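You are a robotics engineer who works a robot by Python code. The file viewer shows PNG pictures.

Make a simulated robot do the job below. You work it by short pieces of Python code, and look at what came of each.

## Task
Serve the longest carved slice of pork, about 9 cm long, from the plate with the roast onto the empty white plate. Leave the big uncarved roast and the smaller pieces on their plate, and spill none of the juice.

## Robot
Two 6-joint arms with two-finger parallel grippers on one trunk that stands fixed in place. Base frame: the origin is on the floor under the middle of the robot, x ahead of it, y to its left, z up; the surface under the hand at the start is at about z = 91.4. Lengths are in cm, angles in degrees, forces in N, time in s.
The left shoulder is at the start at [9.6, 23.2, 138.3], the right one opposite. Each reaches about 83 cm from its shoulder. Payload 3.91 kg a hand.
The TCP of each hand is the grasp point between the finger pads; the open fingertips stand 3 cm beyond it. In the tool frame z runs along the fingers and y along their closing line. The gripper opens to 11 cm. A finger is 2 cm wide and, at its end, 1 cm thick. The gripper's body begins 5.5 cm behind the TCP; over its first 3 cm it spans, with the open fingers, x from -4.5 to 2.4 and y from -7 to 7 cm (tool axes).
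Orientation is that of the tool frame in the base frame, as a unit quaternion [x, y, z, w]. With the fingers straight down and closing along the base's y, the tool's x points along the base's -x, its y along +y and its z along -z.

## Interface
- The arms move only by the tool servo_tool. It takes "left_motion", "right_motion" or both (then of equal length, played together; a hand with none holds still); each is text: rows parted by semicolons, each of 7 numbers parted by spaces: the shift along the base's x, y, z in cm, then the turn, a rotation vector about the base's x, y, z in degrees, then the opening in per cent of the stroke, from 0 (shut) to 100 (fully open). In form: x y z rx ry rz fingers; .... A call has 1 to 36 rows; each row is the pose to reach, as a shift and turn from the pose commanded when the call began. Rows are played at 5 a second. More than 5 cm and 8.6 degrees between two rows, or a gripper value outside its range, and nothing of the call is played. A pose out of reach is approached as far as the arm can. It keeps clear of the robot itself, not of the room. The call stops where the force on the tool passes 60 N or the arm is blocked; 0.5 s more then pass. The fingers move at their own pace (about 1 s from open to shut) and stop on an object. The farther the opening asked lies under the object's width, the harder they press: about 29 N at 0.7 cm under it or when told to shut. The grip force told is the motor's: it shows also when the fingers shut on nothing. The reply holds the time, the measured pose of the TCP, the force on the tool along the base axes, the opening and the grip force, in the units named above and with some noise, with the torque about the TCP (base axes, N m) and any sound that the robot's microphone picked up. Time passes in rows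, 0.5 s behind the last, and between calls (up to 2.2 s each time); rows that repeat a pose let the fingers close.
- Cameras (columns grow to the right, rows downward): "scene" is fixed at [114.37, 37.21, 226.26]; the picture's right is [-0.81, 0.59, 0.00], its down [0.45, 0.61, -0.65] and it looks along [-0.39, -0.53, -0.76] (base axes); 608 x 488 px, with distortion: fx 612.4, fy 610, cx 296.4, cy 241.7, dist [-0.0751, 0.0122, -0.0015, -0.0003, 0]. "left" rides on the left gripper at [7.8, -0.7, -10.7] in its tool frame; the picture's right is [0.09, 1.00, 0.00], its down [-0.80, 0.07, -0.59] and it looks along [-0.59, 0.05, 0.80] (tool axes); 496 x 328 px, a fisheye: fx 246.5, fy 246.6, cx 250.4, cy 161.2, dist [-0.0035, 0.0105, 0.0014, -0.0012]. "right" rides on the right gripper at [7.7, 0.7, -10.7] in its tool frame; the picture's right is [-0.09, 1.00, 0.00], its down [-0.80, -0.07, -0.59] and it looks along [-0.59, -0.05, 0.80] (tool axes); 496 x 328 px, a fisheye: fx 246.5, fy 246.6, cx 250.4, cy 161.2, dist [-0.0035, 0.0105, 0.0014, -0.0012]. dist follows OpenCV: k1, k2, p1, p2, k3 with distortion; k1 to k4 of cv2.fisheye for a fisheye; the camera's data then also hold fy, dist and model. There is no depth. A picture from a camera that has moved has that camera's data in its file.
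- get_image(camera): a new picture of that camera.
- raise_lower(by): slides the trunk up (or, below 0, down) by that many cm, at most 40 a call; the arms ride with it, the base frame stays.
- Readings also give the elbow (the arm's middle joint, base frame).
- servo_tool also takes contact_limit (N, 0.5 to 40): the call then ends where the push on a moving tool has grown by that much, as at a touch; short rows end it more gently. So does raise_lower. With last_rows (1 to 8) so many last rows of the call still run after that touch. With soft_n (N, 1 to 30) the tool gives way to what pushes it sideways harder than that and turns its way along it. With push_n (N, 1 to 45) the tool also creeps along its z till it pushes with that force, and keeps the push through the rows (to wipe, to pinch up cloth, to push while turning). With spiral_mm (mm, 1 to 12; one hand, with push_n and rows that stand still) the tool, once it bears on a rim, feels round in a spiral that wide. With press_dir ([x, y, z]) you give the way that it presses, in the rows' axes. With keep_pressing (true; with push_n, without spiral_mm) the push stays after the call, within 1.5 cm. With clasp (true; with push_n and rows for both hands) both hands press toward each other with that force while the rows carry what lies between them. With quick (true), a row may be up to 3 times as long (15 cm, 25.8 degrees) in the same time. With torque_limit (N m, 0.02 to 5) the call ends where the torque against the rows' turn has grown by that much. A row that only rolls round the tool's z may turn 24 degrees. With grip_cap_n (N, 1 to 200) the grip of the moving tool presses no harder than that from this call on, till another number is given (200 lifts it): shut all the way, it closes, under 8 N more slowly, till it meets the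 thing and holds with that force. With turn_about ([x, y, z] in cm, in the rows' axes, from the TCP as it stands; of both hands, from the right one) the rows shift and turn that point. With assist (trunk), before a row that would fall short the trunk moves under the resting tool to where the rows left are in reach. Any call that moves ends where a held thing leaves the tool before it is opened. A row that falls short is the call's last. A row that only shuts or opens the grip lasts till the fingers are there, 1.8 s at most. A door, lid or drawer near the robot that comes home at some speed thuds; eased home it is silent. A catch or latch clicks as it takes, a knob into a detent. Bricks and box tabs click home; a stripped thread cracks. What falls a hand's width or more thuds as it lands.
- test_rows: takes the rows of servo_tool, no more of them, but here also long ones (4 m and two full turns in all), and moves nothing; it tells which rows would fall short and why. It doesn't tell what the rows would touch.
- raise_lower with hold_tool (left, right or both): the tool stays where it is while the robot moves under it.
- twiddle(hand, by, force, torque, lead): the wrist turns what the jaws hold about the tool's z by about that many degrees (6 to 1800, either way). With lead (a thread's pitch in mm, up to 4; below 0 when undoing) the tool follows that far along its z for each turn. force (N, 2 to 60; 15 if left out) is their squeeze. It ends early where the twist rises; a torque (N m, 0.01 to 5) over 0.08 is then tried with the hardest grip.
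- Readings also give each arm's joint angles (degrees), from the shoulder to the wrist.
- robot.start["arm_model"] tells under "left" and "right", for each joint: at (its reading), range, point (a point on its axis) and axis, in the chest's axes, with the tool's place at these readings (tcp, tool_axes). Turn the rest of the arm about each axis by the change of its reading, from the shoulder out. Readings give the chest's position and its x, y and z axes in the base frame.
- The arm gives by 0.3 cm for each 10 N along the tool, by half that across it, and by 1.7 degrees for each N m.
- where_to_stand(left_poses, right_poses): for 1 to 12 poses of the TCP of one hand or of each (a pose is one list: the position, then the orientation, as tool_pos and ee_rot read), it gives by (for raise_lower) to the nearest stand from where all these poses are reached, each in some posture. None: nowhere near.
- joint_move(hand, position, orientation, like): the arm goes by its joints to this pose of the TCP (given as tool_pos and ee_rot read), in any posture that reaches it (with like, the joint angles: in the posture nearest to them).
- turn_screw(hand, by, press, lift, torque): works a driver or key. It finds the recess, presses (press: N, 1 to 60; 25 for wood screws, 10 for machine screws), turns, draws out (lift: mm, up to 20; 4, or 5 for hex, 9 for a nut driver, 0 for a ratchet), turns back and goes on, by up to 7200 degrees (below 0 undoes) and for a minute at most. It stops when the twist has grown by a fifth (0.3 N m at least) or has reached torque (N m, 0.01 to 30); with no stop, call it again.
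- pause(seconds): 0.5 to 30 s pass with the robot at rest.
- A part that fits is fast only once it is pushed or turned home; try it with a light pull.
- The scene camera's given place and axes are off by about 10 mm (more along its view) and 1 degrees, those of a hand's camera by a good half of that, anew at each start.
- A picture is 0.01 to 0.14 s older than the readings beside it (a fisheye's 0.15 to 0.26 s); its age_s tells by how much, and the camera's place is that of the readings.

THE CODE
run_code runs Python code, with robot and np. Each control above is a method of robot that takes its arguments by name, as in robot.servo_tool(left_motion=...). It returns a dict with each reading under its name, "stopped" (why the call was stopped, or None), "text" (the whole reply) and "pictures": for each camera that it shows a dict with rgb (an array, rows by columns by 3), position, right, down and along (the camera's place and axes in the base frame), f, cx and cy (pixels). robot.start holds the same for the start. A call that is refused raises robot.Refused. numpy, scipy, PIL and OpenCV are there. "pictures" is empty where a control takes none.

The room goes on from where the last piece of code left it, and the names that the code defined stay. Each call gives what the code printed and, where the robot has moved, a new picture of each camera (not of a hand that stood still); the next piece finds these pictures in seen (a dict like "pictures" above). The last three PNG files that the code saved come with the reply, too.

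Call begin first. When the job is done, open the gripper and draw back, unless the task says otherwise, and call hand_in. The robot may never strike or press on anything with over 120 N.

Request:
begin()

```text
The code runs in /workdir/runs/start0.
time: 0.0
left_tool_pos: [58.82, -11.74, 116.96]
left_ee_rot: [-0.001, 1.0, 0.001, -0.001]
left_wrist_force: [0.2, -0.3, -0.1]
left_torque: [0.02, 0.0, 0.03]
left_grip_width: 10.99
left_grasp_force: 0.0
left_joint angles: [69.9, -23.4, 0.0, 49.9, -0.4, -115.3, 35.0]
left_elbow: [36.3, 4.21, 125.63]
right_tool_pos: [25.99, -78.92, 110.28]
right_ee_rot: [0.0, 1.0, 0.002, -0.001]
right_wrist_force: [-0.5, -0.7, 0.4]
right_torque: [0.0, -0.01, 0.02]
right_grip_width: 11.01
right_grasp_force: 0.0
right_joint angles: [-23.3, 91.1, 0.0, 56.3, 104.8, -72.5, -41.6]
right_elbow: [6.31, -58.81, 137.75]
trunk travel left (down, up): [-86.6, 7.4]
chest position: [0.41, -0.43, 137.21]
chest axes: [[1.0, 0.0002, -0.0033], [-0.0002, 1.0, 0.0038], [0.0034, -0.0038, 1.0]]
at 0 s; pictures: scene, right, left
```

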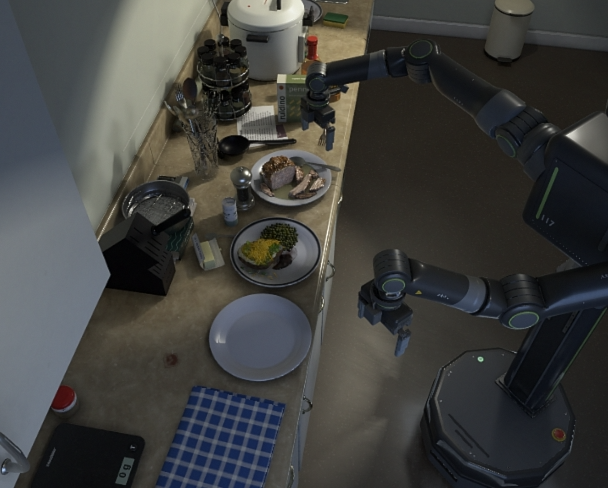

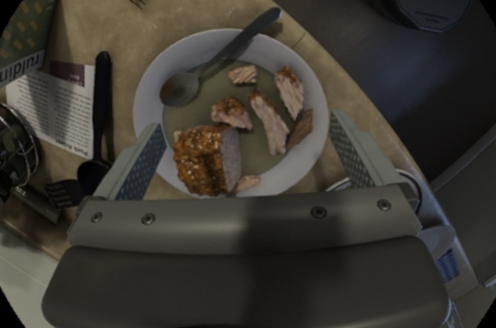

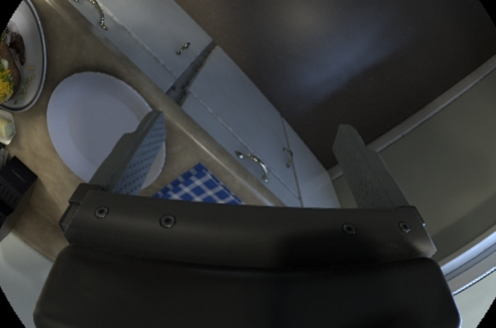

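```python
from PIL import Image
import cv2
S=robot.start
print(S.keys())
P=S['pictures']
for k,v in P.items():
    print(k,{a:b for a,b in v.items() if a!='rgb'})
def up(p,box,s,name):
    im=Image.fromarray(p['rgb']).crop(box)
    im=im.resize((im.width*s,im.height*s),Image.LANCZOS); im.save(name)
up(P['scene'],(170,90,380,400),4,'a.png')
up(P['right'],(100,0,380,220),4,'b.png')
print(S['arm_model'])
```

```text
dict_keys(['stopped', 'text', 'time', 'left_tool_pos', 'left_ee_rot', 'left_wrist_force', 'left_torque', 'left_grip_width', 'left_grasp_force', 'left_joint angles', 'left_elbow', 'right_tool_pos', 'right_ee_rot', 'right_wrist_force', 'right_torque', 'right_grip_width', 'right_grasp_force', 'right_joint angles', 'right_elbow', 'trunk travel left (down, up)', 'chest position', 'chest axes', 'pictures', 'arm_model'])
scene {'position': array([114.37,  37.21, 226.26]), 'right': array([-0.8076,  0.5897,  0.    ]), 'down': array([ 0.446 ,  0.6109, -0.6541]), 'along': array([-0.3857, -0.5283, -0.7564]), 'f': 612.4, 'cx': 296.4, 'cy': 241.7, 'fy': 610.0, 'dist': array([-0.0751,  0.0122, -0.0015, -0.0003,  0.    ]), 'model': 'radial', 'age_s': 0.086}
right {'position': array([ 18.14, -78.16, 120.79]), 'right': array([0.0879, 0.9961, 0.004 ]), 'down': array([ 0.8021, -0.0731,  0.5927]), 'along': array([ 0.5906, -0.0489, -0.8055]), 'f': 246.5, 'cx': 250.4, 'cy': 161.2, 'fy': 246.6, 'dist': array([-0.0035,  0.0105,  0.0014, -0.0012]), 'model': 'fisheye', 'age_s': 0.175}
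left {'position': array([ 51.21, -12.47, 127.73]), 'right': array([-8.97e-02,  9.96e-01,  6.00e-04]), 'down': array([0.8016, 0.0718, 0.5936]), 'along': array([ 0.5911,  0.0538, -0.8048]), 'f': 246.5, 'cx': 250.4, 'cy': 161.2, 'fy': 246.6, 'dist': array([-0.0035,  0.0105,  0.0014, -0.0012]), 'model': 'fisheye', 'age_s': 0.246}
{'left': {'at': [69.95, -23.45, 0.0, 49.92, -0.42, -115.26, 35.01], 'range': [[-66.0, 170.0], [-23.0, 147.0], [0.0, 0.0], [2.0, 144.0], [-164.0, 164.0], [-115.0, 115.0], [-172.0, 172.0]], 'point': [[7.54, 17.03, -0.02], [9.16, 23.75, 1.06], [16.98, 18.21, -3.24], [35.88, 4.81, -11.45], [43.44, -0.48, -9.22], [58.01, -10.64, -0.66], [58.04, -10.68, -6.16]], 'axis': [[0.0008, -0.9699, -0.2437], [0.3398, -0.2289, 0.9122], [0.0, 0.0, 0.0], [-0.5754, -0.8178, 0.0091], [-0.739, 0.5151, -0.4342], [-0.5728, -0.8197, 0.0025], [-0.0053, 0.0067, 1.0]], 'slides': [False, False, False, False, False, False, False], 'tcp': [58.11, -10.77, -19.66], 'tool_axes': [[-1.0, -0.0011, -0.0053], [-0.0011, 1.0, -0.0067], [0.0053, -0.0067, -1.0]]}, 'right': {'at': [-23.34, 91.05, 0.0, 56.25, 104.78, -72.53, -41.63], 'range': [[-66.0, 170.0], [-23.0, 147.0], [0.0, 0.0], [2.0, 144.0], [-164.0, 164.0], [-115.0, 115.0], [-172.0, 172.0]], 'point': [[7.54, -15.97, 0.11], [6.85, -22.94, 0.27], [5.9, -33.39, 0.69], [5.5, -57.96, 0.91], [10.96, -65.4, -1.33], [25.04, -77.94, -7.13], [25.06, -77.96, -12.63]], 'axis': [[-0.0008, -0.968, 0.2511], [-0.9195, 0.0995, 0.3804], [0.0, 0.0, 0.0], [0.3825, 0.0022, 0.924], [0.7139, -0.6355, -0.294], [-0.6647, -0.7471, 0.0009], [0.0043, -0.005, -1.0]], 'slides': [False, False, False, False, False, False, False], 'tcp': [25.12, -78.03, -26.13], 'tool_axes': [[-1.0, 0.0005, -0.0043], [0.0005, 1.0, -0.005], [0.0043, -0.005, -1.0]]}}
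at 0 s; pictures: a.png, b.png
```

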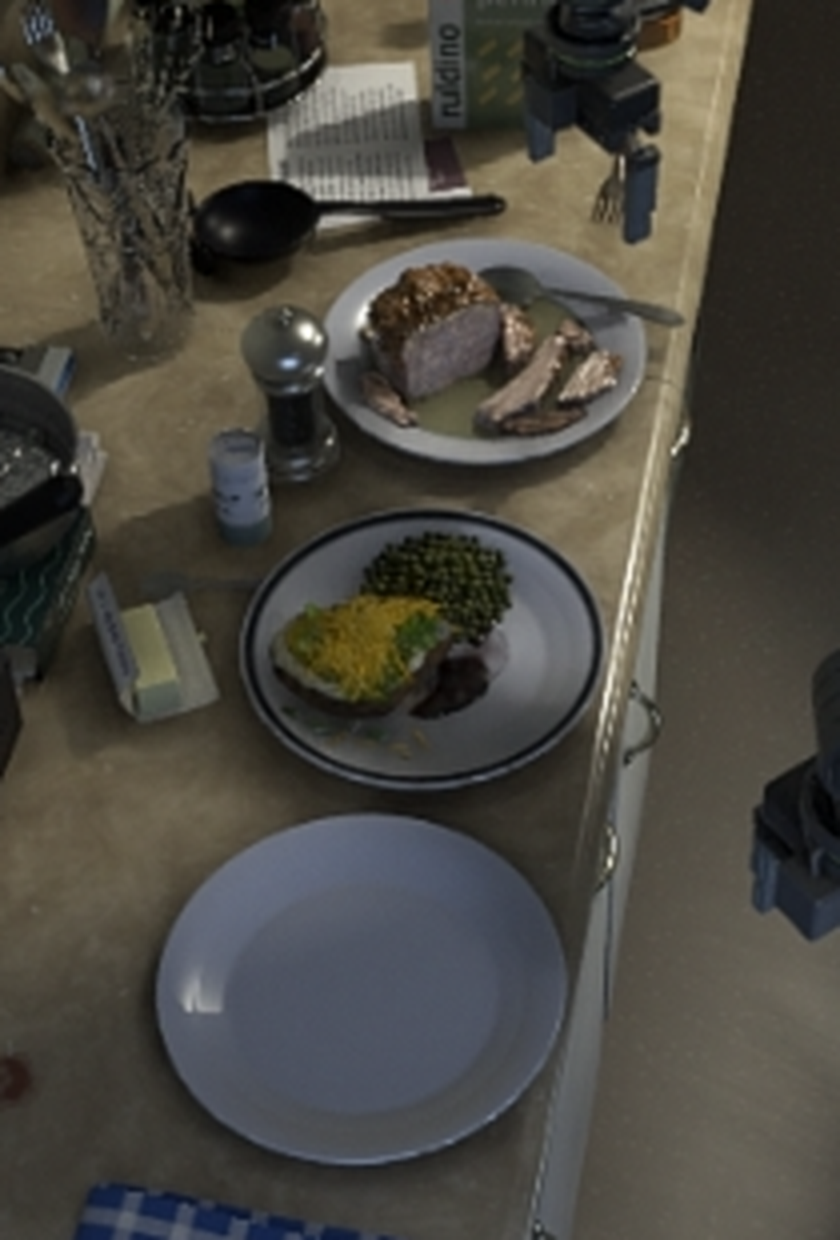

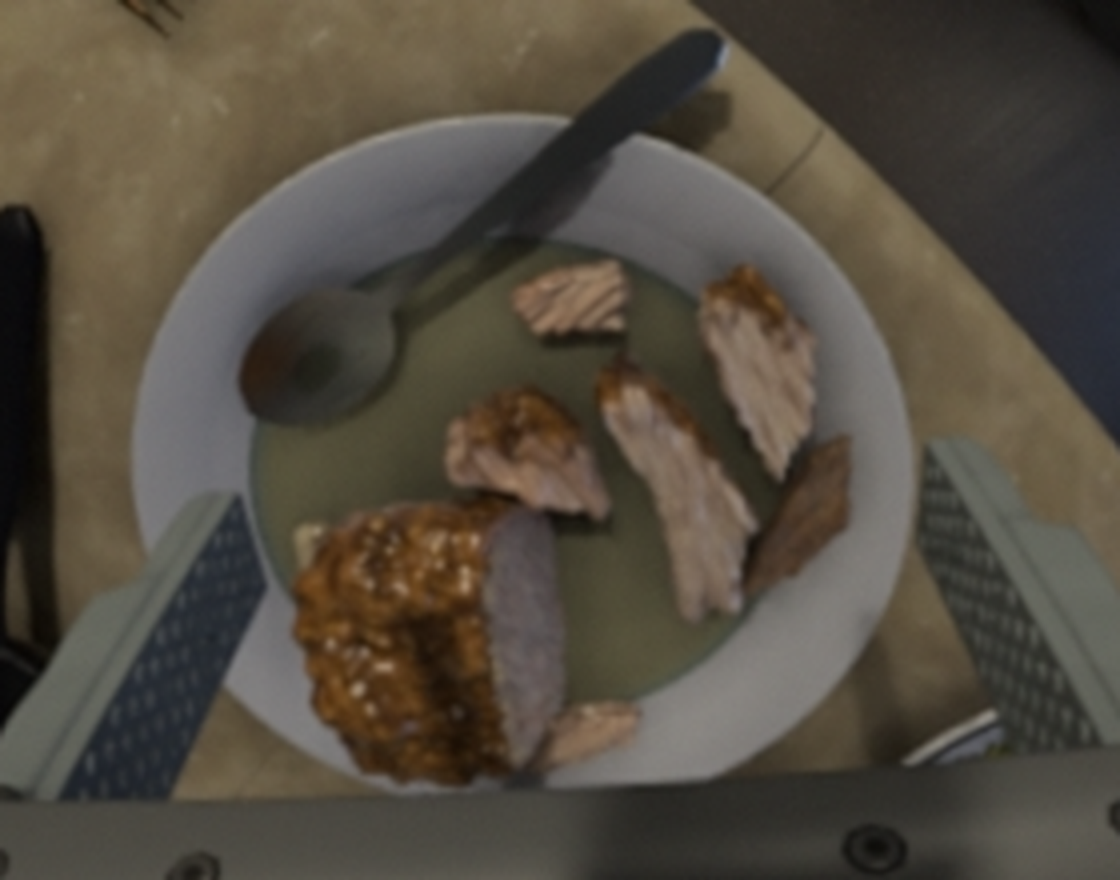

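```python
from scipy.spatial.transform import Rotation as R
def ray(p,u,v):
    K=np.array([[p['f'],0,p['cx']],[0,p['fy'],p['cy']],[0,0,1.]])
    pt=np.array([[[u,v]]],float)
    if p['model']=='fisheye': q=cv2.fisheye.undistortPoints(pt,K,np.array(p['dist'],float))[0,0]
    else: q=cv2.undistortPoints(pt,K,np.array(p['dist'],float))[0,0]
    d=q[0]*np.array(p['right'])+q[1]*np.array(p['down'])+np.array(p['along'])
    return np.array(p['position']),d/np.linalg.norm(d)
def onz(p,u,v,z):
    o,d=ray(p,u,v); return o+d*(z-o[2])/d[2]
def proj(p,X):
    X=np.atleast_2d(np.array(X,float))-p['position']
    C=np.stack([X@p['right'],X@p['down'],X@p['along']],1)
    K=np.array([[p['f'],0,p['cx']],[0,p['fy'],p['cy']],[0,0,1.]])
    if p['model']=='fisheye':
        return cv2.fisheye.projectPoints(C.reshape(-1,1,3),np.zeros(3),np.zeros(3),K,np.array(p['dist'],float))[0].reshape(-1,2)
    return cv2.projectPoints(C,np.zeros(3),np.zeros(3),K,np.array(p['dist'],float))[0].reshape(-1,2)
def tri(obs):
    A=np.zeros((3,3));b=np.zeros(3)
    for p,u,v in obs:
        o,d=ray(p,u,v);M=np.eye(3)-np.outer(d,d);A+=M;b+=M@o
    X=np.linalg.solve(A,b)
    return X,[np.round(proj(p,X)[0]-[u,v],1) for p,u,v in obs]
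def ortho(p,x0,x1,y0,y1,z,s=25):
    # picture: up = +x, left = +y
    xs=np.arange(x1,x0,-1/s); ys=np.arange(y1,y0,-1/s)
    Y,X=np.meshgrid(ys,xs)
    uv=proj(p,np.stack([X.ravel(),Y.ravel(),np.full(X.size,z)],1)).astype(np.float32).reshape(X.shape+(2,))
    im=cv2.remap(np.ascontiguousarray(p['rgb']),uv[...,0],uv[...,1],cv2.INTER_CUBIC)
    return im
def grid(im,x0,x1,y0,y1,s,step=5):
    im=im.copy()
    for x in range(int(np.ceil(x0/step))*step,int(x1)+1,step):
        r=int((x1-x)*s); cv2.line(im,(0,r),(15,r),(0,255,255),1); cv2.putText(im,str(x),(17,r+4),0,0.45,(0,255,255),1)
        for y in range(int(np.ceil(y0/step))*step,int(y1)+1,step):
            c=int((y1-y)*s); cv2.drawMarker(im,(c,r),(0,255,255),0,7,1)
    for y in range(int(np.ceil(y0/step))*step,int(y1)+1,step):
        c=int((y1-y)*s); cv2.putText(im,str(y),(c-12,14),0,0.45,(0,255,255),1)
    return im
r=P['right'];sc=P['scene']
for nm,(u,v) in dict(top=(255,91),bot=(277,153),mid=(270,122)).items(): print(nm,onz(r,u,v,94))
print(tri([(r,280,11),(sc,340,170)]))
print(tri([(r,277,153),(sc,291,195)]))
Image.fromarray(grid(ortho(sc,0,100,-110,0,92.5,9),0,100,-110,0,9,10)).save('a.png')
Image.fromarray(grid(ortho(r,10,50,-100,-60,93.5,25),10,50,-100,-60,25)).save('b.png')
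```

```text
top [ 27.92355274 -78.38955515  94.        ]
bot [ 36.7610564 -76.1627514  94.       ]
mid [ 32.08790892 -76.8835547   94.        ]
(array([ 17.84697826, -73.86219633,  92.19643012]), [array([  8.5, -10.9]), array([-5., -0.])])
(array([ 36.66576966, -74.72020371,  92.21838659]), [array([ 9.1, -8.6]), array([-5.1, -2.5])])
at 0 s; pictures: a.png, b.png
```

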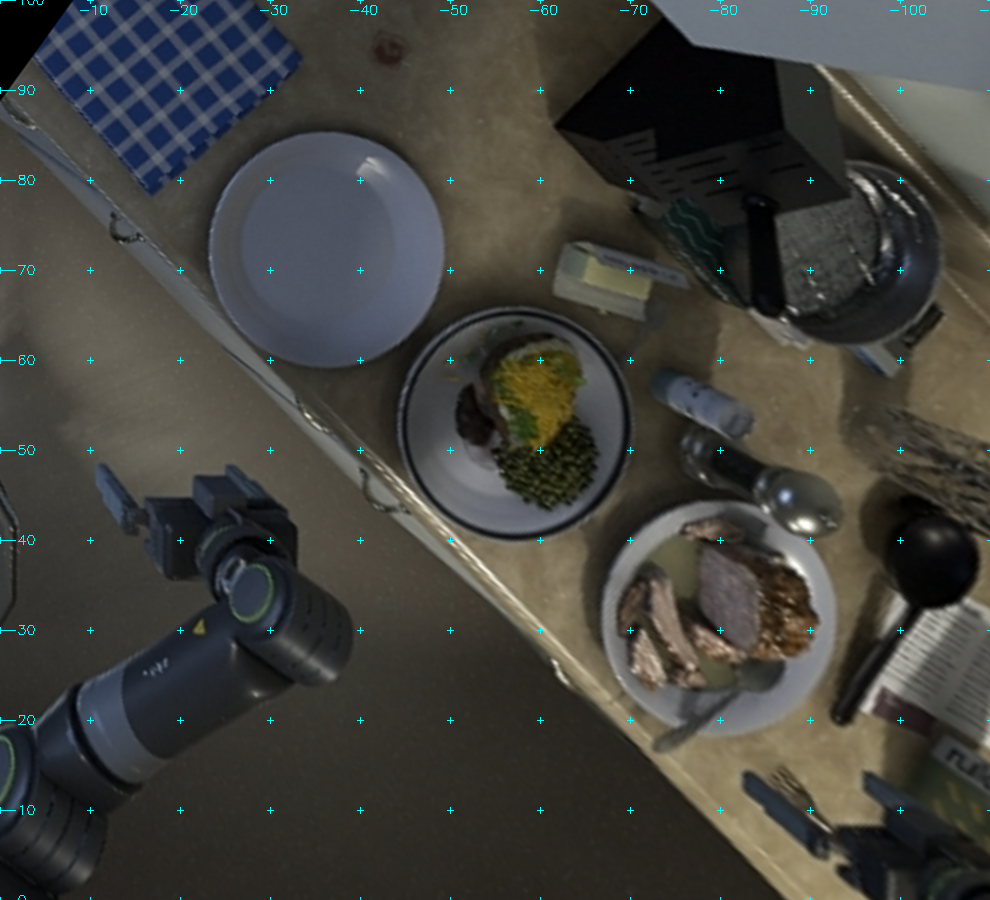

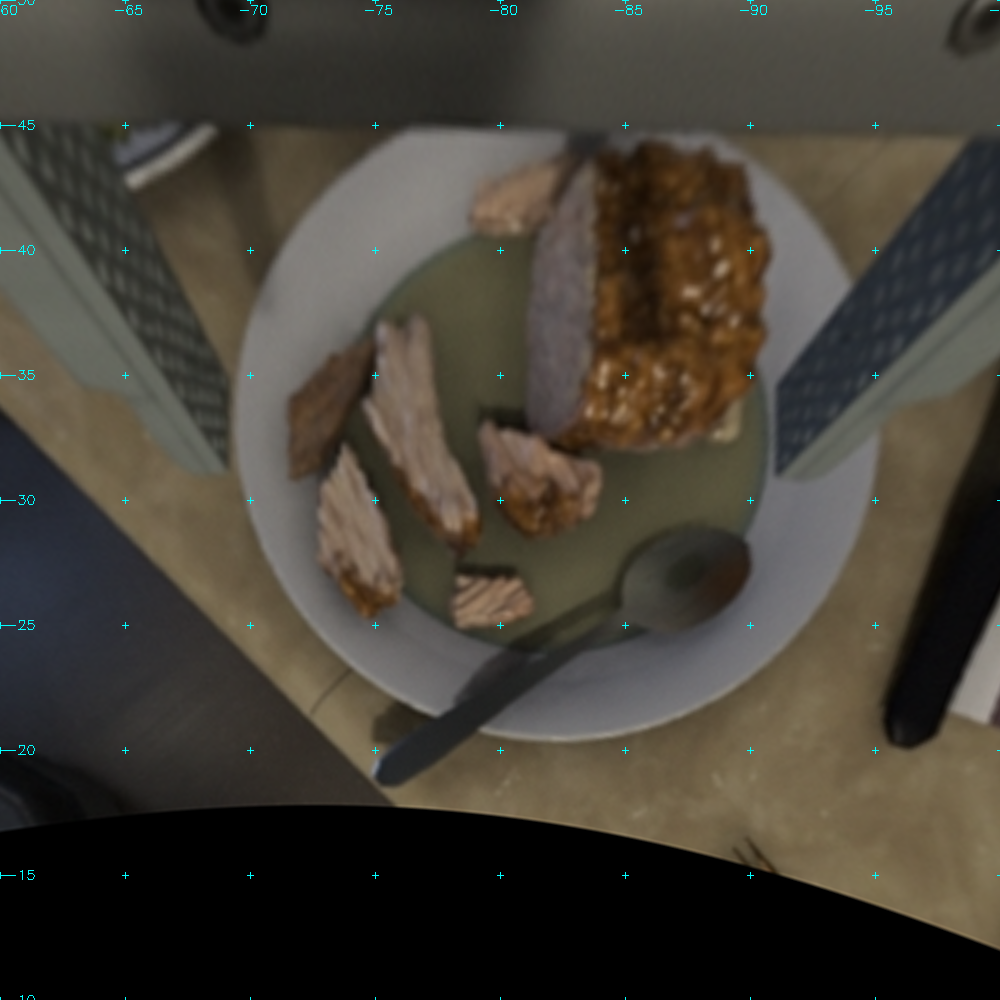

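```python
last={'r':S}
cmd={'pos':np.array(S['right_tool_pos'],float),'rot':R.from_quat(S['right_ee_rot']),'open':100}
DOWN=R.from_quat([0,1,0,0])
def ori(yaw,tilt=None):
    o=R.from_euler('z',yaw,degrees=True)*DOWN
    return o
def rows_to(pos,rot=None,op=None,step=2.0,astep=6,hold=0,n=None):
    pos=np.array(pos,float); rot=cmd['rot'] if rot is None else rot
    op=cmd['open'] if op is None else op
    d=pos-cmd['pos']; rv=np.degrees((rot*cmd['rot'].inv()).as_rotvec())
    if n is None: n=int(max(1,np.ceil(np.linalg.norm(d)/step),np.ceil(np.linalg.norm(rv)/astep)))
    rows=[]
    for i in list(range(1,n+1))+[n]*hold:
        t=i/n
        rows.append(' '.join('%.3f'%a for a in list(d*t)+list(rv*t)+[op]))
    return '; '.join(rows),pos,rot,op
def show(r):
    print('stop',r['stopped'],'| pos',r['right_tool_pos'],'rot',r['right_ee_rot'],'F',r['right_wrist_force'],'T',r['right_torque'],'w',r['right_grip_width'],'g',r['right_grasp_force'],'J',r['right_joint angles'])
    for l in r['text'].split('\n'):
        if not (l.startswith('left_') or l.startswith('right_') or l.startswith('chest') or l.startswith('trunk') or l.startswith('time') or l.startswith('at ')): print('  >',l)
def go(pos,rot=None,op=None,step=2.0,astep=6,hold=0,n=None,**kw):
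    txt,pos,rot,op=rows_to(pos,rot,op,step,astep,hold,n)
    r=robot.servo_tool(right_motion=txt,**kw)
    if r['stopped']:
        cmd.update(pos=np.array(r['right_tool_pos'],float),rot=R.from_quat(r['right_ee_rot']),open=op)
    else: cmd.update(pos=pos,rot=rot,open=op)
    last['r']=r; show(r); return r
def pic(c='right'):
    return robot.get_image(camera=c)['pictures'][c]
V=[]
V.append(pic())
for pos in [(33,-78,110.3),(33,-70,110.3),(27,-70,110.3)]:
    go(pos,hold=2); V.append(pic())
ims=[np.array(Image.fromarray(v['rgb']).resize((992,656),Image.LANCZOS)) for v in V]
Image.fromarray(np.vstack([np.hstack(ims[:2]),np.hstack(ims[2:])])).save('a.png')
```

```text
stop None | pos [32.64, -77.6, 110.49] rot [0.0, 1.0, 0.002, -0.002] F [0.5, -0.2, 0.3] T [0.02, 0.02, 0.03] w 11.01 g 0.1 J [2.0, 81.3, 0.0, 51.6, 82.0, -86.2, -37.5]
  > right joints allow a turn about the tool's z of: [210.0, -130.0]
stop None | pos [32.65, -69.65, 110.17] rot [0.001, 1.0, 0.003, -0.002] F [-1.1, 0.1, -0.9] T [0.03, -0.02, 0.03] w 11.01 g 0.0 J [-20.5, 92.7, 0.0, 77.1, 98.2, -71.5, -18.8]
  > right joints allow a turn about the tool's z of: [190.0, -150.0]
stop None | pos [30.57, -69.97, 110.15] rot [0.0, 1.0, 0.003, -0.003] F [0.9, -0.4, -0.8] T [0.03, 0.02, 0.0] w 11.01 g 0.1 J [-42.0, 106.2, 0.0, 78.7, 118.9, -54.4, -25.6]
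  > right hand out of reach, approached as far as the arm can: row 2 (row 2: the arm can't take that pose from this posture; short by 1.7 cm and 0.0 degrees)
  > right joints allow a turn about the tool's z of: [200.0, -140.0]
at 6 s; pictures: scene, right, a.png
```

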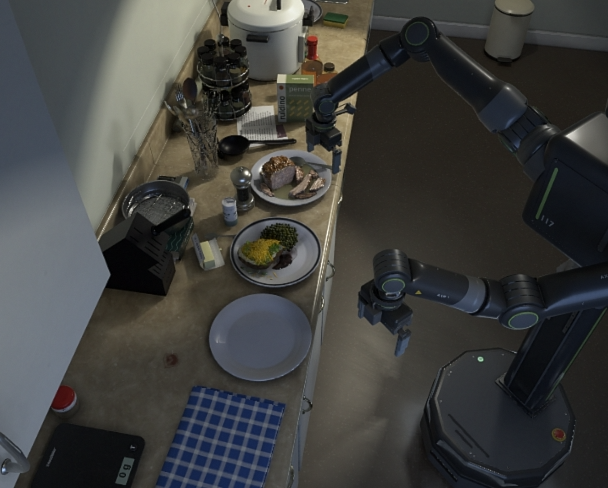

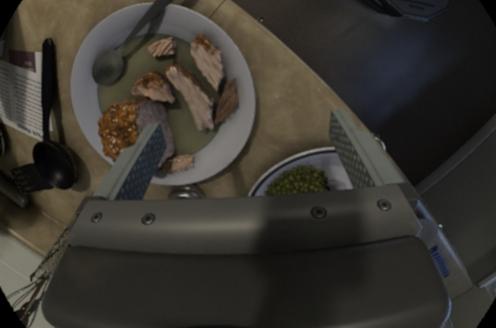

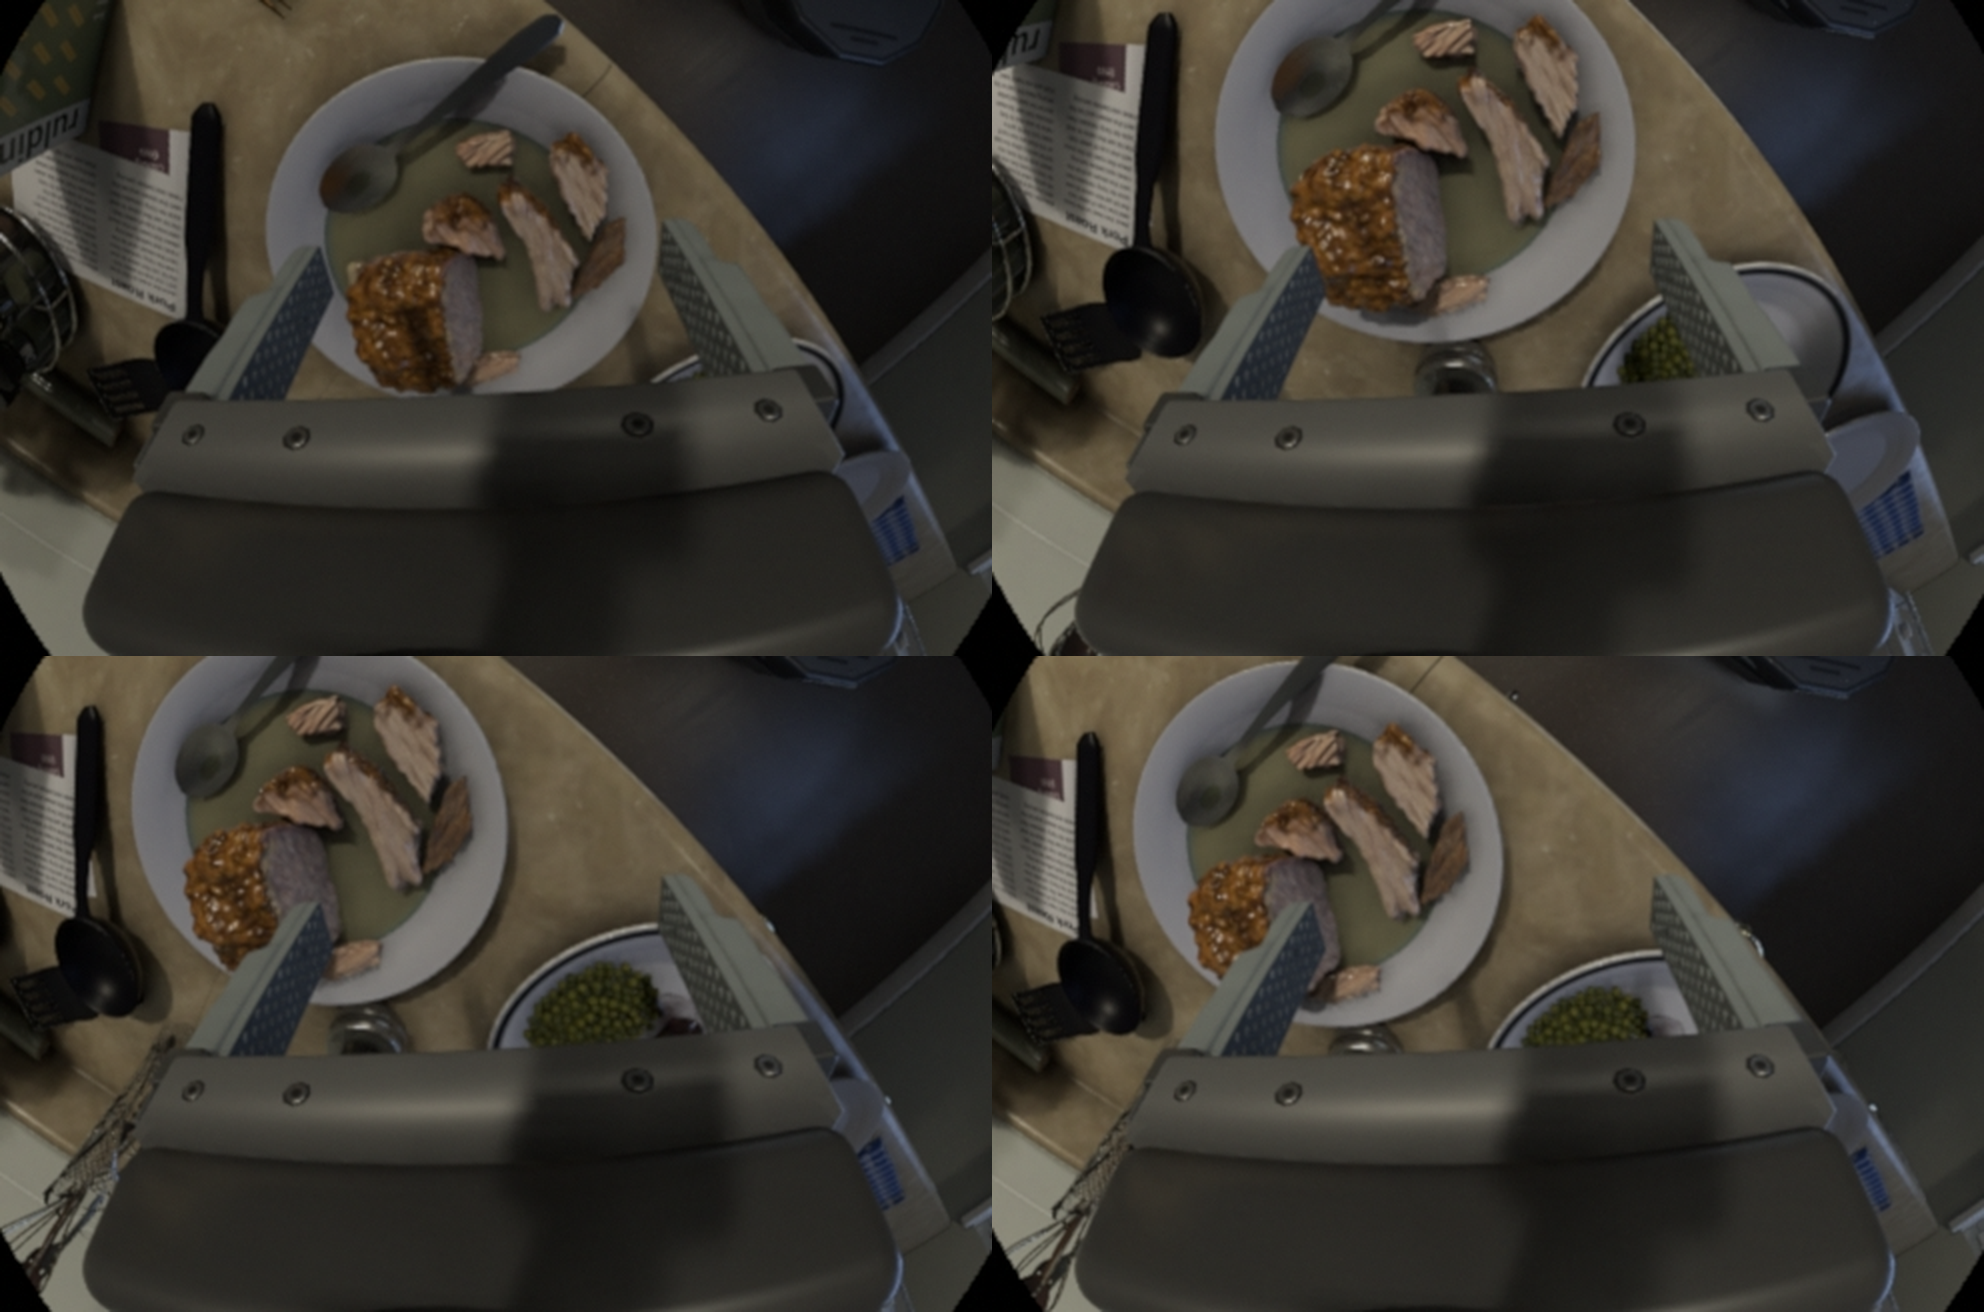

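```python
def sweep(views,x0,x1,y0,y1,zs,s=12,win=9):
    sc_=[]
    for z in zs:
        g=[cv2.cvtColor(ortho(v,x0,x1,y0,y1,z,s),cv2.COLOR_RGB2GRAY).astype(np.float32) for v in views]
        n=[]
        for a in g:
            m=cv2.GaussianBlur(a,(0,0),win/2); a=a-m; n.append(a)
        tot=0;c=0
        for i in range(len(n)):
            for j in range(i+1,len(n)):
                B=lambda q:cv2.GaussianBlur(q,(0,0),win/2)
                tot=tot+B(n[i]*n[j])/np.sqrt((B(n[i]**2)+1)*(B(n[j]**2)+1));c+=1
        sc_.append(tot/c)
    sc_=np.array(sc_); return zs[sc_.argmax(0)],sc_.max(0)
zs=np.arange(90,101,0.1)
Z,C=sweep(V,20,45,-92,-67,zs)
import matplotlib; matplotlib.use('Agg'); import matplotlib.pyplot as plt
fig,ax=plt.subplots(1,2,figsize=(18,9))
ax[0].imshow(ortho(V[1],20,45,-92,-67,93.5,25),extent=(-67,-92,20,45)); ax[0].grid(alpha=.3)
m=ax[1].imshow(np.where(C>0.5,Z,np.nan),extent=(-67,-92,20,45),cmap='turbo',vmin=91,vmax=97);plt.colorbar(m);ax[1].grid(alpha=.3)
plt.tight_layout();plt.savefig('a.png',dpi=90)
print(robot.where_to_stand(right_poses=[[33,-76.5,95.5]+list(ori(15).as_quat()),[33,-76.5,110]+list(ori(15).as_quat()),[73,-38,95.5]+list(ori(45).as_quat()),[73,-38,110]+list(ori(45).as_quat())])['text'])
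```

```text
Traceback (most recent call last):
  File "code4", line 18, in <module>
    import matplotlib; matplotlib.use('Agg'); import matplotlib.pyplot as plt
    ^^^^^^^^^^^^^^^^^
ModuleNotFoundError: No module named 'matplotlib'
at 6 s; pictures: none, as the robot has not moved
```

```python
def hmap(Z,C,z0,z1,shape,thr=0.5):
    a=np.clip((Z-z0)/(z1-z0),0,1)*255
    im=cv2.applyColorMap(a.astype(np.uint8),cv2.COLORMAP_TURBO)[...,::-1].copy(); im[C<thr]=0
    return cv2.resize(im,shape,interpolation=cv2.INTER_NEAREST)
o=grid(ortho(V[1],20,45,-92,-67,93.5,36),20,45,-92,-67,36)
h=grid(hmap(Z,C,91,97,o.shape[1::-1]),20,45,-92,-67,36)
Image.fromarray(np.hstack([o,h])).save('a.png')
np.set_printoptions(linewidth=250,precision=2,suppress=True)
ysx=np.arange(-70,-83,-1.0)
print('     ',ysx)
for x in np.arange(40,23,-1.0):
    print(x,np.array([Z[int((45-x)*12),int((-67-y)*12)] if C[int((45-x)*12),int((-67-y)*12)]>.5 else 0 for y in ysx]))
print(robot.where_to_stand(right_poses=[[33,-76.5,95.5]+list(ori(15).as_quat()),[33,-76.5,110]+list(ori(15).as_quat()),[73,-38,95.5]+list(ori(45).as_quat()),[73,-38,110]+list(ori(45).as_quat())])['text'])
```

```text
[-70. -71. -72. -73. -74. -75. -76. -77. -78. -79. -80. -81. -82.]
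40.0 [93.2 93.7 93.7 94.1  0.  92.2 92.3 92.2 92.5  0.   0.  92.9  0. ]
39.0 [93.6 93.7 93.8  0.  92.3 92.4 92.4  0.   0.   0.   0.  92.5  0. ]
38.0 [93.6 93.7 94.4 91.8 92.5 92.8 92.7 93.   0.   0.   0.  92.4  0. ]
37.0 [93.7 93.6 91.9 92.3 92.6 93.1 93.1 93.4 93.1  0.   0.  92.3  0. ]
36.0 [93.6 93.9 92.1 92.4 92.9 93.2 93.3 93.4 93.3  0.  90.9 92.6  0. ]
35.0 [93.7 92.7 92.4 92.9 93.1 93.2 93.4 93.5 93.5 92.1 91.9 92.3  0. ]
34.0 [93.6 93.1 93.  93.3 93.5 93.4 93.6 93.7 93.5 92.7 92.8 92.4 92.1]
33.0 [93.6 93.  93.2 93.3 93.3 93.6 93.6 93.9 93.7 93.6 93.7 93.3 93.6]
32.0 [93.5 93.  93.3 93.5 93.5 93.1 93.8 94.1 93.9 93.5 93.8 93.5 94. ]
31.0 [93.4 92.9 92.9 93.5 93.5 93.4 93.6 93.8 94.  94.1 94.1 94.7 94.2]
30.0 [93.3 93.3 93.5 93.6 93.6 93.6 93.5 93.6 94.4 94.4 93.8 94.5 94.5]
29.0 [93.2 93.2 93.6 93.5 93.5 93.8 93.8 93.6 94.6 94.7  0.  92.4 94.8]
28.0 [93.2 93.1 93.6 93.7 93.8 93.9 93.9 93.4 92.4 92.2 92.2 92.1 90.5]
27.0 [92.8 93.  93.  93.5 93.9 94.  93.8 93.2 92.7 92.9 92.9 93.  92.7]
26.0 [90.9 93.  92.9 92.9 94.  93.8  0.  91.2 90.8 93.1 93.1 93.  92.5]
25.0 [ 0.   0.   0.  93.   0.   0.   0.  92.5 91.  92.2 92.5 92.5 92.2]
24.0 [ 0.   0.   0.   0.   0.   0.   0.   0.   0.   0.  92.4  0.   0. ]
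by: None
at 6 s; pictures: scene, a.png
```

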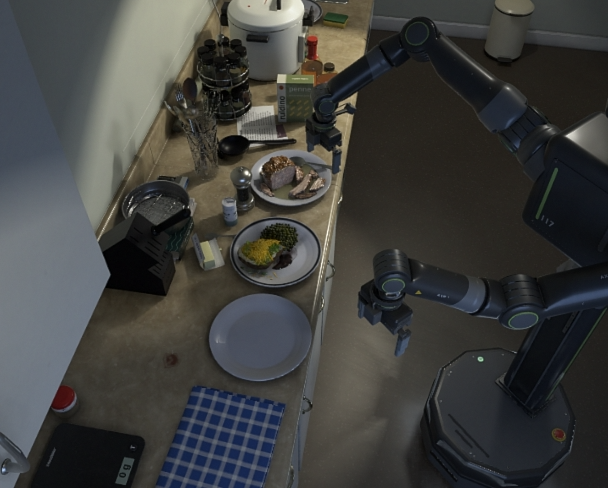

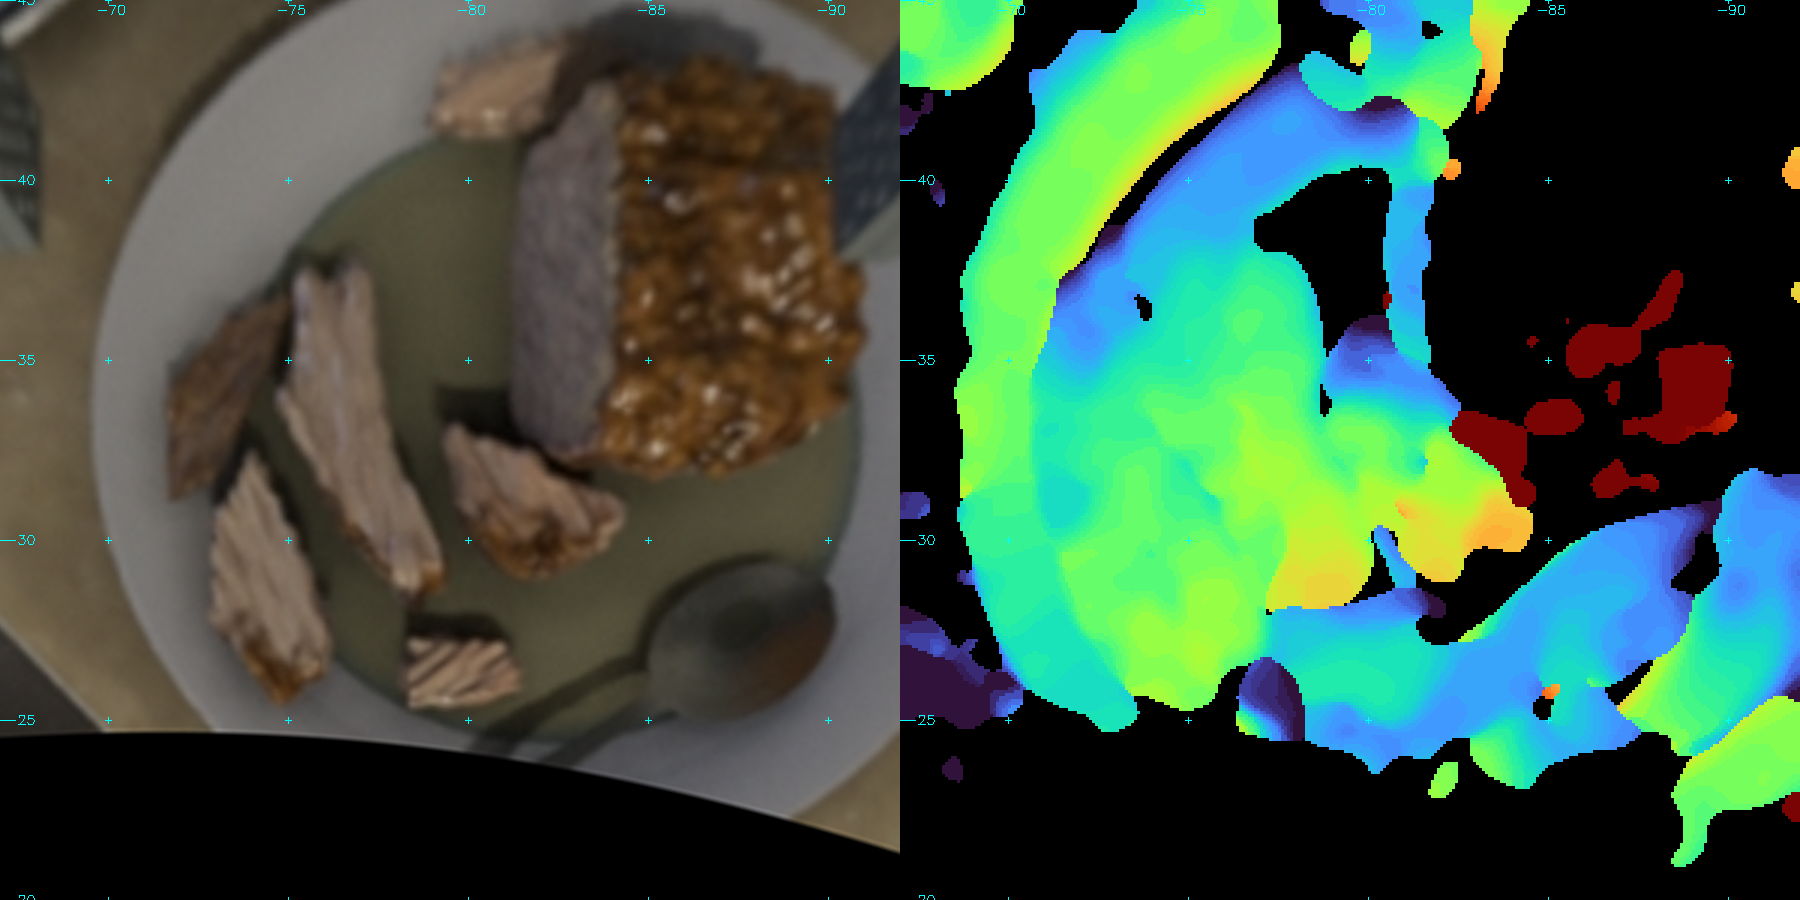

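```python
def ori(yaw,tilt=0):
    # tilt>0: fingers lean toward the yawed +x (away from the camera side)
    return R.from_euler('z',yaw,degrees=True)*R.from_euler('y',-tilt,degrees=True)*DOWN
print(ori(0,15).apply([0,0,1]))
def wts(*ps):
    return robot.where_to_stand(right_poses=[list(map(float,p))+list(map(float,o.as_quat())) for p,o in ps])['by']
for t in (0,10,20):
    print('pick',t,wts(([32.7,-76.7,95.3],ori(22,t))),wts(([32.7,-76.7,95.3],ori(22,t)),([32.7,-76.7,108],ori(22,t))))
for xy in [(74,-38.5),(72,-38),(70,-37.5),(68,-37)]:
    for t in (0,10,20):
        print('place',xy,t,wts((list(xy)+[95.3],ori(0,t))),wts((list(xy)+[95.3],ori(0,t)),(list(xy)+[104],ori(0,t))))
Z2,C2=sweep(V[:2],28,46,-93,-80,np.arange(95,104,0.1))
print(np.arange(-83,-92,-1.0))
for x in np.arange(42,29,-1.0):
    print(x,np.array([Z2[int((46-x)*12),int((-80-y)*12)] if C2[int((46-x)*12),int((-80-y)*12)]>.6 else 0 for y in np.arange(-81,-92,-1.0)]))
l=P['left']
Image.fromarray(grid(ortho(l,55,95,-58,-18,93.3,22),55,95,-58,-18,22)).save('a.png')
```

```text
[ 0.26  0.   -0.97]
pick 0 -20.0 -10.0
pick 10 -20.0 -10.0
pick 20 -20.0 -10.0
place (74, -38.5) 0 None None
place (74, -38.5) 10 None None
place (74, -38.5) 20 None None
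place (72, -38) 0 None None
place (72, -38) 10 None None
place (72, -38) 20 -20.0 -20.0
place (70, -37.5) 0 None None
place (70, -37.5) 10 None None
place (70, -37.5) 20 -20.0 -20.0
place (68, -37) 0 None None
place (68, -37) 10 -20.0 -10.0
place (68, -37) 20 -20.0 -20.0
[-83. -84. -85. -86. -87. -88. -89. -90. -91.]
42.0 [ 0.   0.  95.7  0.   0.   0.   0.  95.8  0.   0.   0. ]
41.0 [ 0.  95.2 96.   0.   0.   0.   0.  96.1 95.6  0.   0. ]
40.0 [97.8 95.8 96.5  0.   0.   0.   0.   0.   0.   0.   0. ]
39.0 [95.  0.  0.  0.  0.  0.  0.  0.  0.  0.  0.]
38.0 [95.5  0.   0.   0.   0.   0.   0.  95.5  0.   0.   0. ]
37.0 [ 95.    0.    0.  101.3   0.    0.    0.    0.    0.    0.    0. ]
36.0 [ 0.   0.   0.   0.   0.  97.2  0.   0.   0.   0.   0. ]
35.0 [  0.  100.4   0.    0.    0.   97.5   0.    0.    0.    0.    0. ]
34.0 [  0.  101.6   0.    0.    0.    0.    0.  100.2   0.    0.    0. ]
33.0 [  0.    0.   97.7  97.5 100.4   0.  101.1 100.9   0.    0.    0. ]
32.0 [  0.    0.    0.    0.    0.    0.  101.4   0.    0.    0.    0. ]
31.0 [  0.    0.    0.    0.    0.  102.3 102.2   0.    0.    0.    0. ]
30.0 [  0.    0.    0.    0.    0.  103.9   0.    0.    0.    0.    0. ]
at 6 s; pictures: scene, a.png
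```

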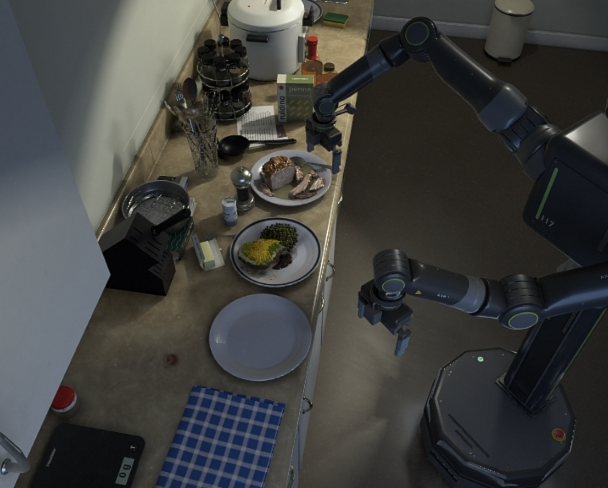

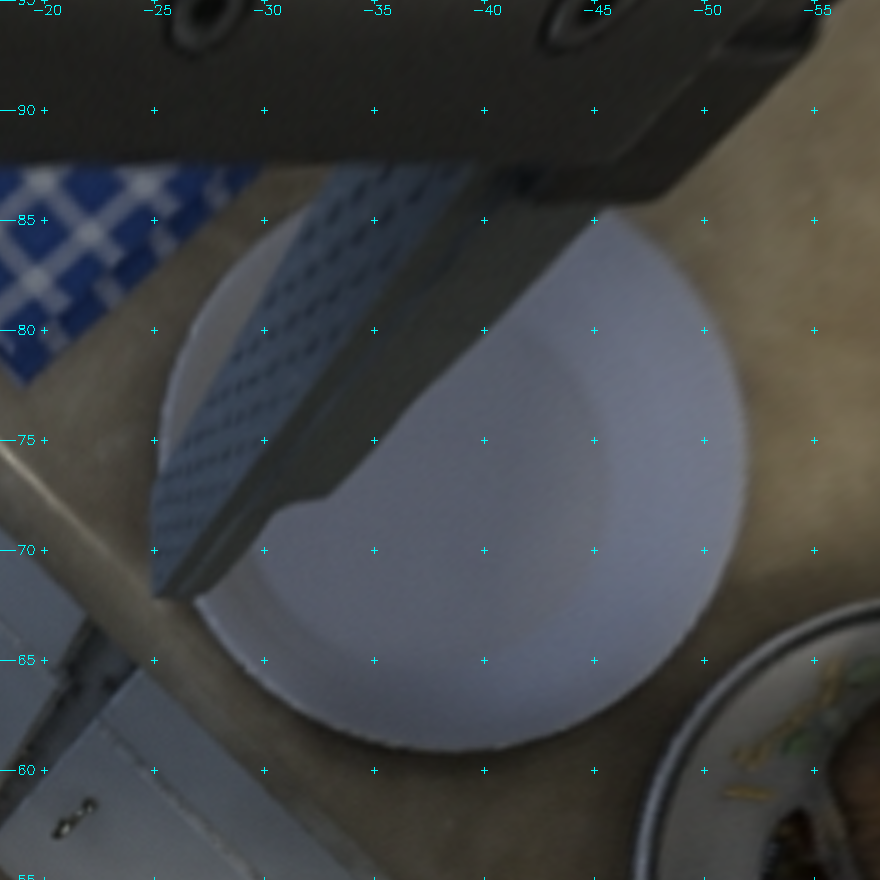

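```python
from scipy.optimize import least_squares
AM=S['arm_model']
def fk(q,side='right',chest=None,links=False):
    m=AM[side]; Rm=np.eye(3); t=np.zeros(3); pts=[]
    for i in range(7):
        a=np.array(m['axis'][i]); p=np.array(m['point'][i]); pts.append(Rm@p+t)
        if np.linalg.norm(a)<.1: continue
        Ri=R.from_rotvec(a/np.linalg.norm(a)*np.radians(q[i]-m['at'][i])).as_matrix()
        t=Rm@(p-Ri@p)+t; Rm=Rm@Ri
    c=np.array(S['chest position']) if chest is None else np.array(chest)
    CA=np.array(S['chest axes']).T
    pos=c+CA@(Rm@np.array(m['tcp'])+t); rot=R.from_matrix(CA@Rm@np.array(m['tool_axes']).T)
    if links: return pos,rot,[c+CA@p for p in pts]
    return pos,rot
print(fk(last['r']['right_joint angles'],chest=last['r']['chest position'])[0],last['r']['right_tool_pos'],last['r']['chest position'])
def ik(pos,rot,dz,q0,side='right'):
    idx=[0,1,3,4,5,6]; rg=np.array(AM[side]['range'])[idx]
    ch=np.array(S['chest position'])+[0,0,dz]
    def f(x):
        q=np.zeros(7);q[idx]=x;p,r=fk(q,side,ch)
        return np.r_[p-pos,(r*rot.inv()).as_rotvec()*30]
    s=least_squares(f,np.clip(np.array(q0,float)[idx],rg[:,0]+.1,rg[:,1]-.1),bounds=(rg[:,0],rg[:,1]))
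    q=np.zeros(7);q[idx]=s.x
    return q,np.linalg.norm(s.fun)
q0=[2.0, 81.3, 0.0, 51.6, 82.0, -86.2, -37.5]
for dz in (-10,-15,-20,-25):
    for t in (0,15,20,25):
        print(dz,t,'pick',*ik([32.7,-76.7,95.3],ori(22,t),dz,q0))
for dz in (-15,-20,-25):
  for xy in [(74,-38.5),(72,-38),(70,-37.5)]:
    for t in (0,10,15,20,25):
        q,e=ik(list(xy)+[95.2],ori(-12,t),dz,[70,20,0,40,20,-90,0])
        print(dz,xy,t,q,round(e,2))
```

```text
[ 30.12 -69.46 110.5 ] [30.57, -69.97, 110.15] [0.47, -0.6, 136.98]
-10 0 pick [  4.93  74.52   0.    48.17  75.24 -83.42 -61.09] 4.1754468866713565e-14
-10 15 pick [ -3.56  77.34   0.    47.15  97.27 -73.05 -68.9 ] 1.1913950717456527e-11
-10 20 pick [ -5.67  77.59   0.    46.05 104.46 -70.62 -72.8 ] 8.108858578940042e-11
-10 25 pick [ -7.25  77.48   0.    44.55 111.42 -68.98 -77.18] 3.20911287162877e-14
-15 0 pick [  2.47  80.52   0.    52.33  81.03 -86.14 -58.54] 2.5683219730521394e-11
-15 15 pick [ -8.52  84.29   0.    51.51 104.75 -73.65 -66.25] 1.1460483399847966e-12
-15 20 pick [-11.47  84.77   0.    50.67 112.5  -70.62 -70.21] 3.596043271871177e-14
-15 25 pick [-13.81  84.8    0.    49.54 119.95 -68.45 -74.61] 6.237061038218447e-13
-20 0 pick [  1.03  86.4    0.    54.37  86.49 -88.72 -57.29] 2.5720218008664635e-11
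-20 15 pick [-14.12  91.85   0.    53.61 113.85 -73.78 -65.63] 8.263613985912862e-13
-20 20 pick [-18.57  92.83   0.    52.92 123.02 -70.11 -70.08] 2.3970680157751395e-14
-20 25 pick [-22.14  93.21   0.    52.03 131.66 -67.53 -74.95] 3.617852366763066e-12
-25 0 pick [  1.16  91.69   0.    54.54  90.73 -91.91 -57.16] 6.684217849048494e-12
-25 15 pick [-24.01 101.29   0.    53.49 127.99 -72.56 -68.15] 1.7265489991135192e-11
-25 20 pick [-40.69 107.32   0.    52.3  151.12 -65.73 -78.69] 0.006517429078408602
-25 25 pick [-44.46 107.33   0.    50.88 160.39 -65.06 -84.49] 0.16174613928100648
-15 (74, -38.5) 0 [ 75.38  25.22   0.     7.04  16.81 -83.27  -0.33] 2.3
-15 (74, -38.5) 10 [ 68.36  25.27   0.    21.43  17.74 -82.66   2.19] 0.0
-15 (74, -38.5) 15 [ 61.34  25.43   0.    35.93  18.37 -84.75   5.08] 0.0
-15 (74, -38.5) 20 [ 56.65  25.52   0.    44.98  18.4  -83.84   7.04] 0.0
-15 (74, -38.5) 25 [ 52.77  25.53   0.    51.93  18.03 -81.7    8.65] 0.0
-15 (72, -38) 0 [ 75.22  25.15   0.     7.04  16.87 -84.84  -0.32] 0.57
-15 (72, -38) 10 [ 60.13  25.54   0.    39.24  19.07 -91.72   5.8 ] 0.0
-15 (72, -38) 15 [ 55.73  25.68   0.    47.91  19.24 -90.71   7.69] 0.0
-15 (72, -38) 20 [ 52.01  25.75   0.    54.79  19.01 -88.64   9.25] 0.0
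-15 (72, -38) 25 [ 48.66  25.74   0.    60.52  18.44 -85.86  10.61] 0.0
-15 (70, -37.5) 0 [ 64.42  25.36   0.    30.62  19.01 -97.62   4.11] 0.0
-15 (70, -37.5) 10 [ 54.93  25.79   0.    50.35  20.17 -97.2    8.34] 0.0
-15 (70, -37.5) 15 [ 51.35  25.91   0.    57.18  20.07 -95.21   9.88] 0.0
-15 (70, -37.5) 20 [ 48.09  25.97   0.    62.99  19.63 -92.57  11.22] 0.0
-15 (70, -37.5) 25 [ 45.06  25.95   0.    67.98  18.86 -89.4   12.4 ] 0.0
-20 (74, -38.5) 0 [ 79.52  26.41   0.     7.04  16.15 -87.96  -0.42] 1.85
-20 (74, -38.5) 10 [ 69.66  26.66   0.    27.98  18.02 -90.52   3.29] 0.0
-20 (74, -38.5) 15 [ 63.84  26.89   0.    39.98  18.84 -91.38   5.76] 0.0
-20 (74, -38.5) 20 [ 59.49  27.06   0.    48.45  19.08 -90.23   7.64] 0.0
-20 (74, -38.5) 25 [ 55.78  27.17   0.    55.22  18.92 -88.07   9.23] 0.0
-20 (72, -38) 0 [ 79.44  26.38   0.     7.04  16.2  -89.65  -0.4 ] 0.11
-20 (72, -38) 10 [ 62.89  27.01   0.    42.79  19.67 -98.11   6.47] 0.0
-20 (72, -38) 15 [ 58.79  27.23   0.    50.99  20.05 -96.93   8.32] 0.0
-20 (72, -38) 20 [ 55.23  27.4    0.    57.72  20.03 -94.86   9.88] 0.0
-20 (72, -38) 25 [ 51.98  27.5    0.    63.43  19.64 -92.14  11.25] 0.0
-20 (70, -37.5) 0 [  66.73   26.77    0.     35.     19.55 -104.38    4.96] 0.0
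-20 (70, -37.5) 10 [  58.14   27.36    0.     53.17   21.11 -103.3     9.04] 0.0
-20 (70, -37.5) 15 [  54.73   27.58    0.     59.84   21.22 -101.32   10.59] 0.0
-20 (70, -37.5) 20 [ 51.59  27.74   0.    65.61  20.97 -98.74  11.96] 0.0
-20 (70, -37.5) 25 [ 48.62  27.83   0.    70.67  20.38 -95.68  13.17] 0.0
-25 (74, -38.5) 0 [ 83.71  27.55   0.     7.04  15.38 -92.36  -0.51] 1.72
-25 (74, -38.5) 10 [ 73.19  27.92   0.    29.71  17.95 -95.91   3.47] 0.0
-25 (74, -38.5) 15 [ 67.64  28.23   0.    41.31  19.06 -96.65   5.9 ] 0.0
-25 (74, -38.5) 20 [ 63.39  28.49   0.    49.75  19.58 -95.58   7.8 ] 0.0
-25 (74, -38.5) 25 [ 59.73  28.69   0.    56.6   19.66 -93.54   9.42] 0.0
-25 (72, -38) 0 [ 82.15  27.57   0.    10.52  15.82 -95.99   0.06] 0.0
-25 (72, -38) 10 [  66.82   28.36    0.     43.88   19.96 -103.28    6.63] 0.0
-25 (72, -38) 15 [  62.84   28.67    0.     52.05   20.61 -102.18    8.51] 0.0
-25 (72, -38) 20 [  59.34   28.93    0.     58.83   20.84 -100.22   10.13] 0.0
-25 (72, -38) 25 [ 56.13  29.13   0.    64.67  20.7  -97.65  11.55] 0.0
-25 (70, -37.5) 0 [  70.56   28.06    0.     36.19   19.65 -109.52    5.15] 0.0
-25 (70, -37.5) 10 [  62.29   28.8     0.     54.05   21.76 -108.49    9.31] 0.0
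-25 (70, -37.5) 15 [  58.97   29.12    0.     60.76   22.12 -106.61   10.93] 0.0
-25 (70, -37.5) 20 [  55.89   29.38    0.     66.63   22.12 -104.16   12.35] 0.0
-25 (70, -37.5) 25 [  52.97   29.58    0.     71.83   21.76 -101.26   13.62] 0.0
at 6 s; pictures: none, as the robot has not moved
```

```python
rows=[]
for z in (97,98,99,100):
    rows.append(np.hstack([grid(ortho(v,27,45,-93,-78,z,24),27,45,-93,-78,24) for v in V[:3]]))
Image.fromarray(np.vstack(rows)).save('a.png')
sc=seen['scene']
print(onz(V[1],(1455-992)/2,378/2,92.5),onz(V[2],368/2,(1040-656)/2,92.5))
b=onz(sc,245.5,204,91.4);print(b)
for h in (10,12,14,16): print(h,proj(sc,b+[0,0,h]))
```

```text
[ 51.03 -82.39  92.5 ] [ 50.96 -82.16  92.5 ]
[ 49.18 -78.65  91.4 ]
10 [[243.36 180.38]]
12 [[242.92 175.43]]
14 [[242.47 170.39]]
16 [[242.01 165.26]]
at 6 s; pictures: a.png
```

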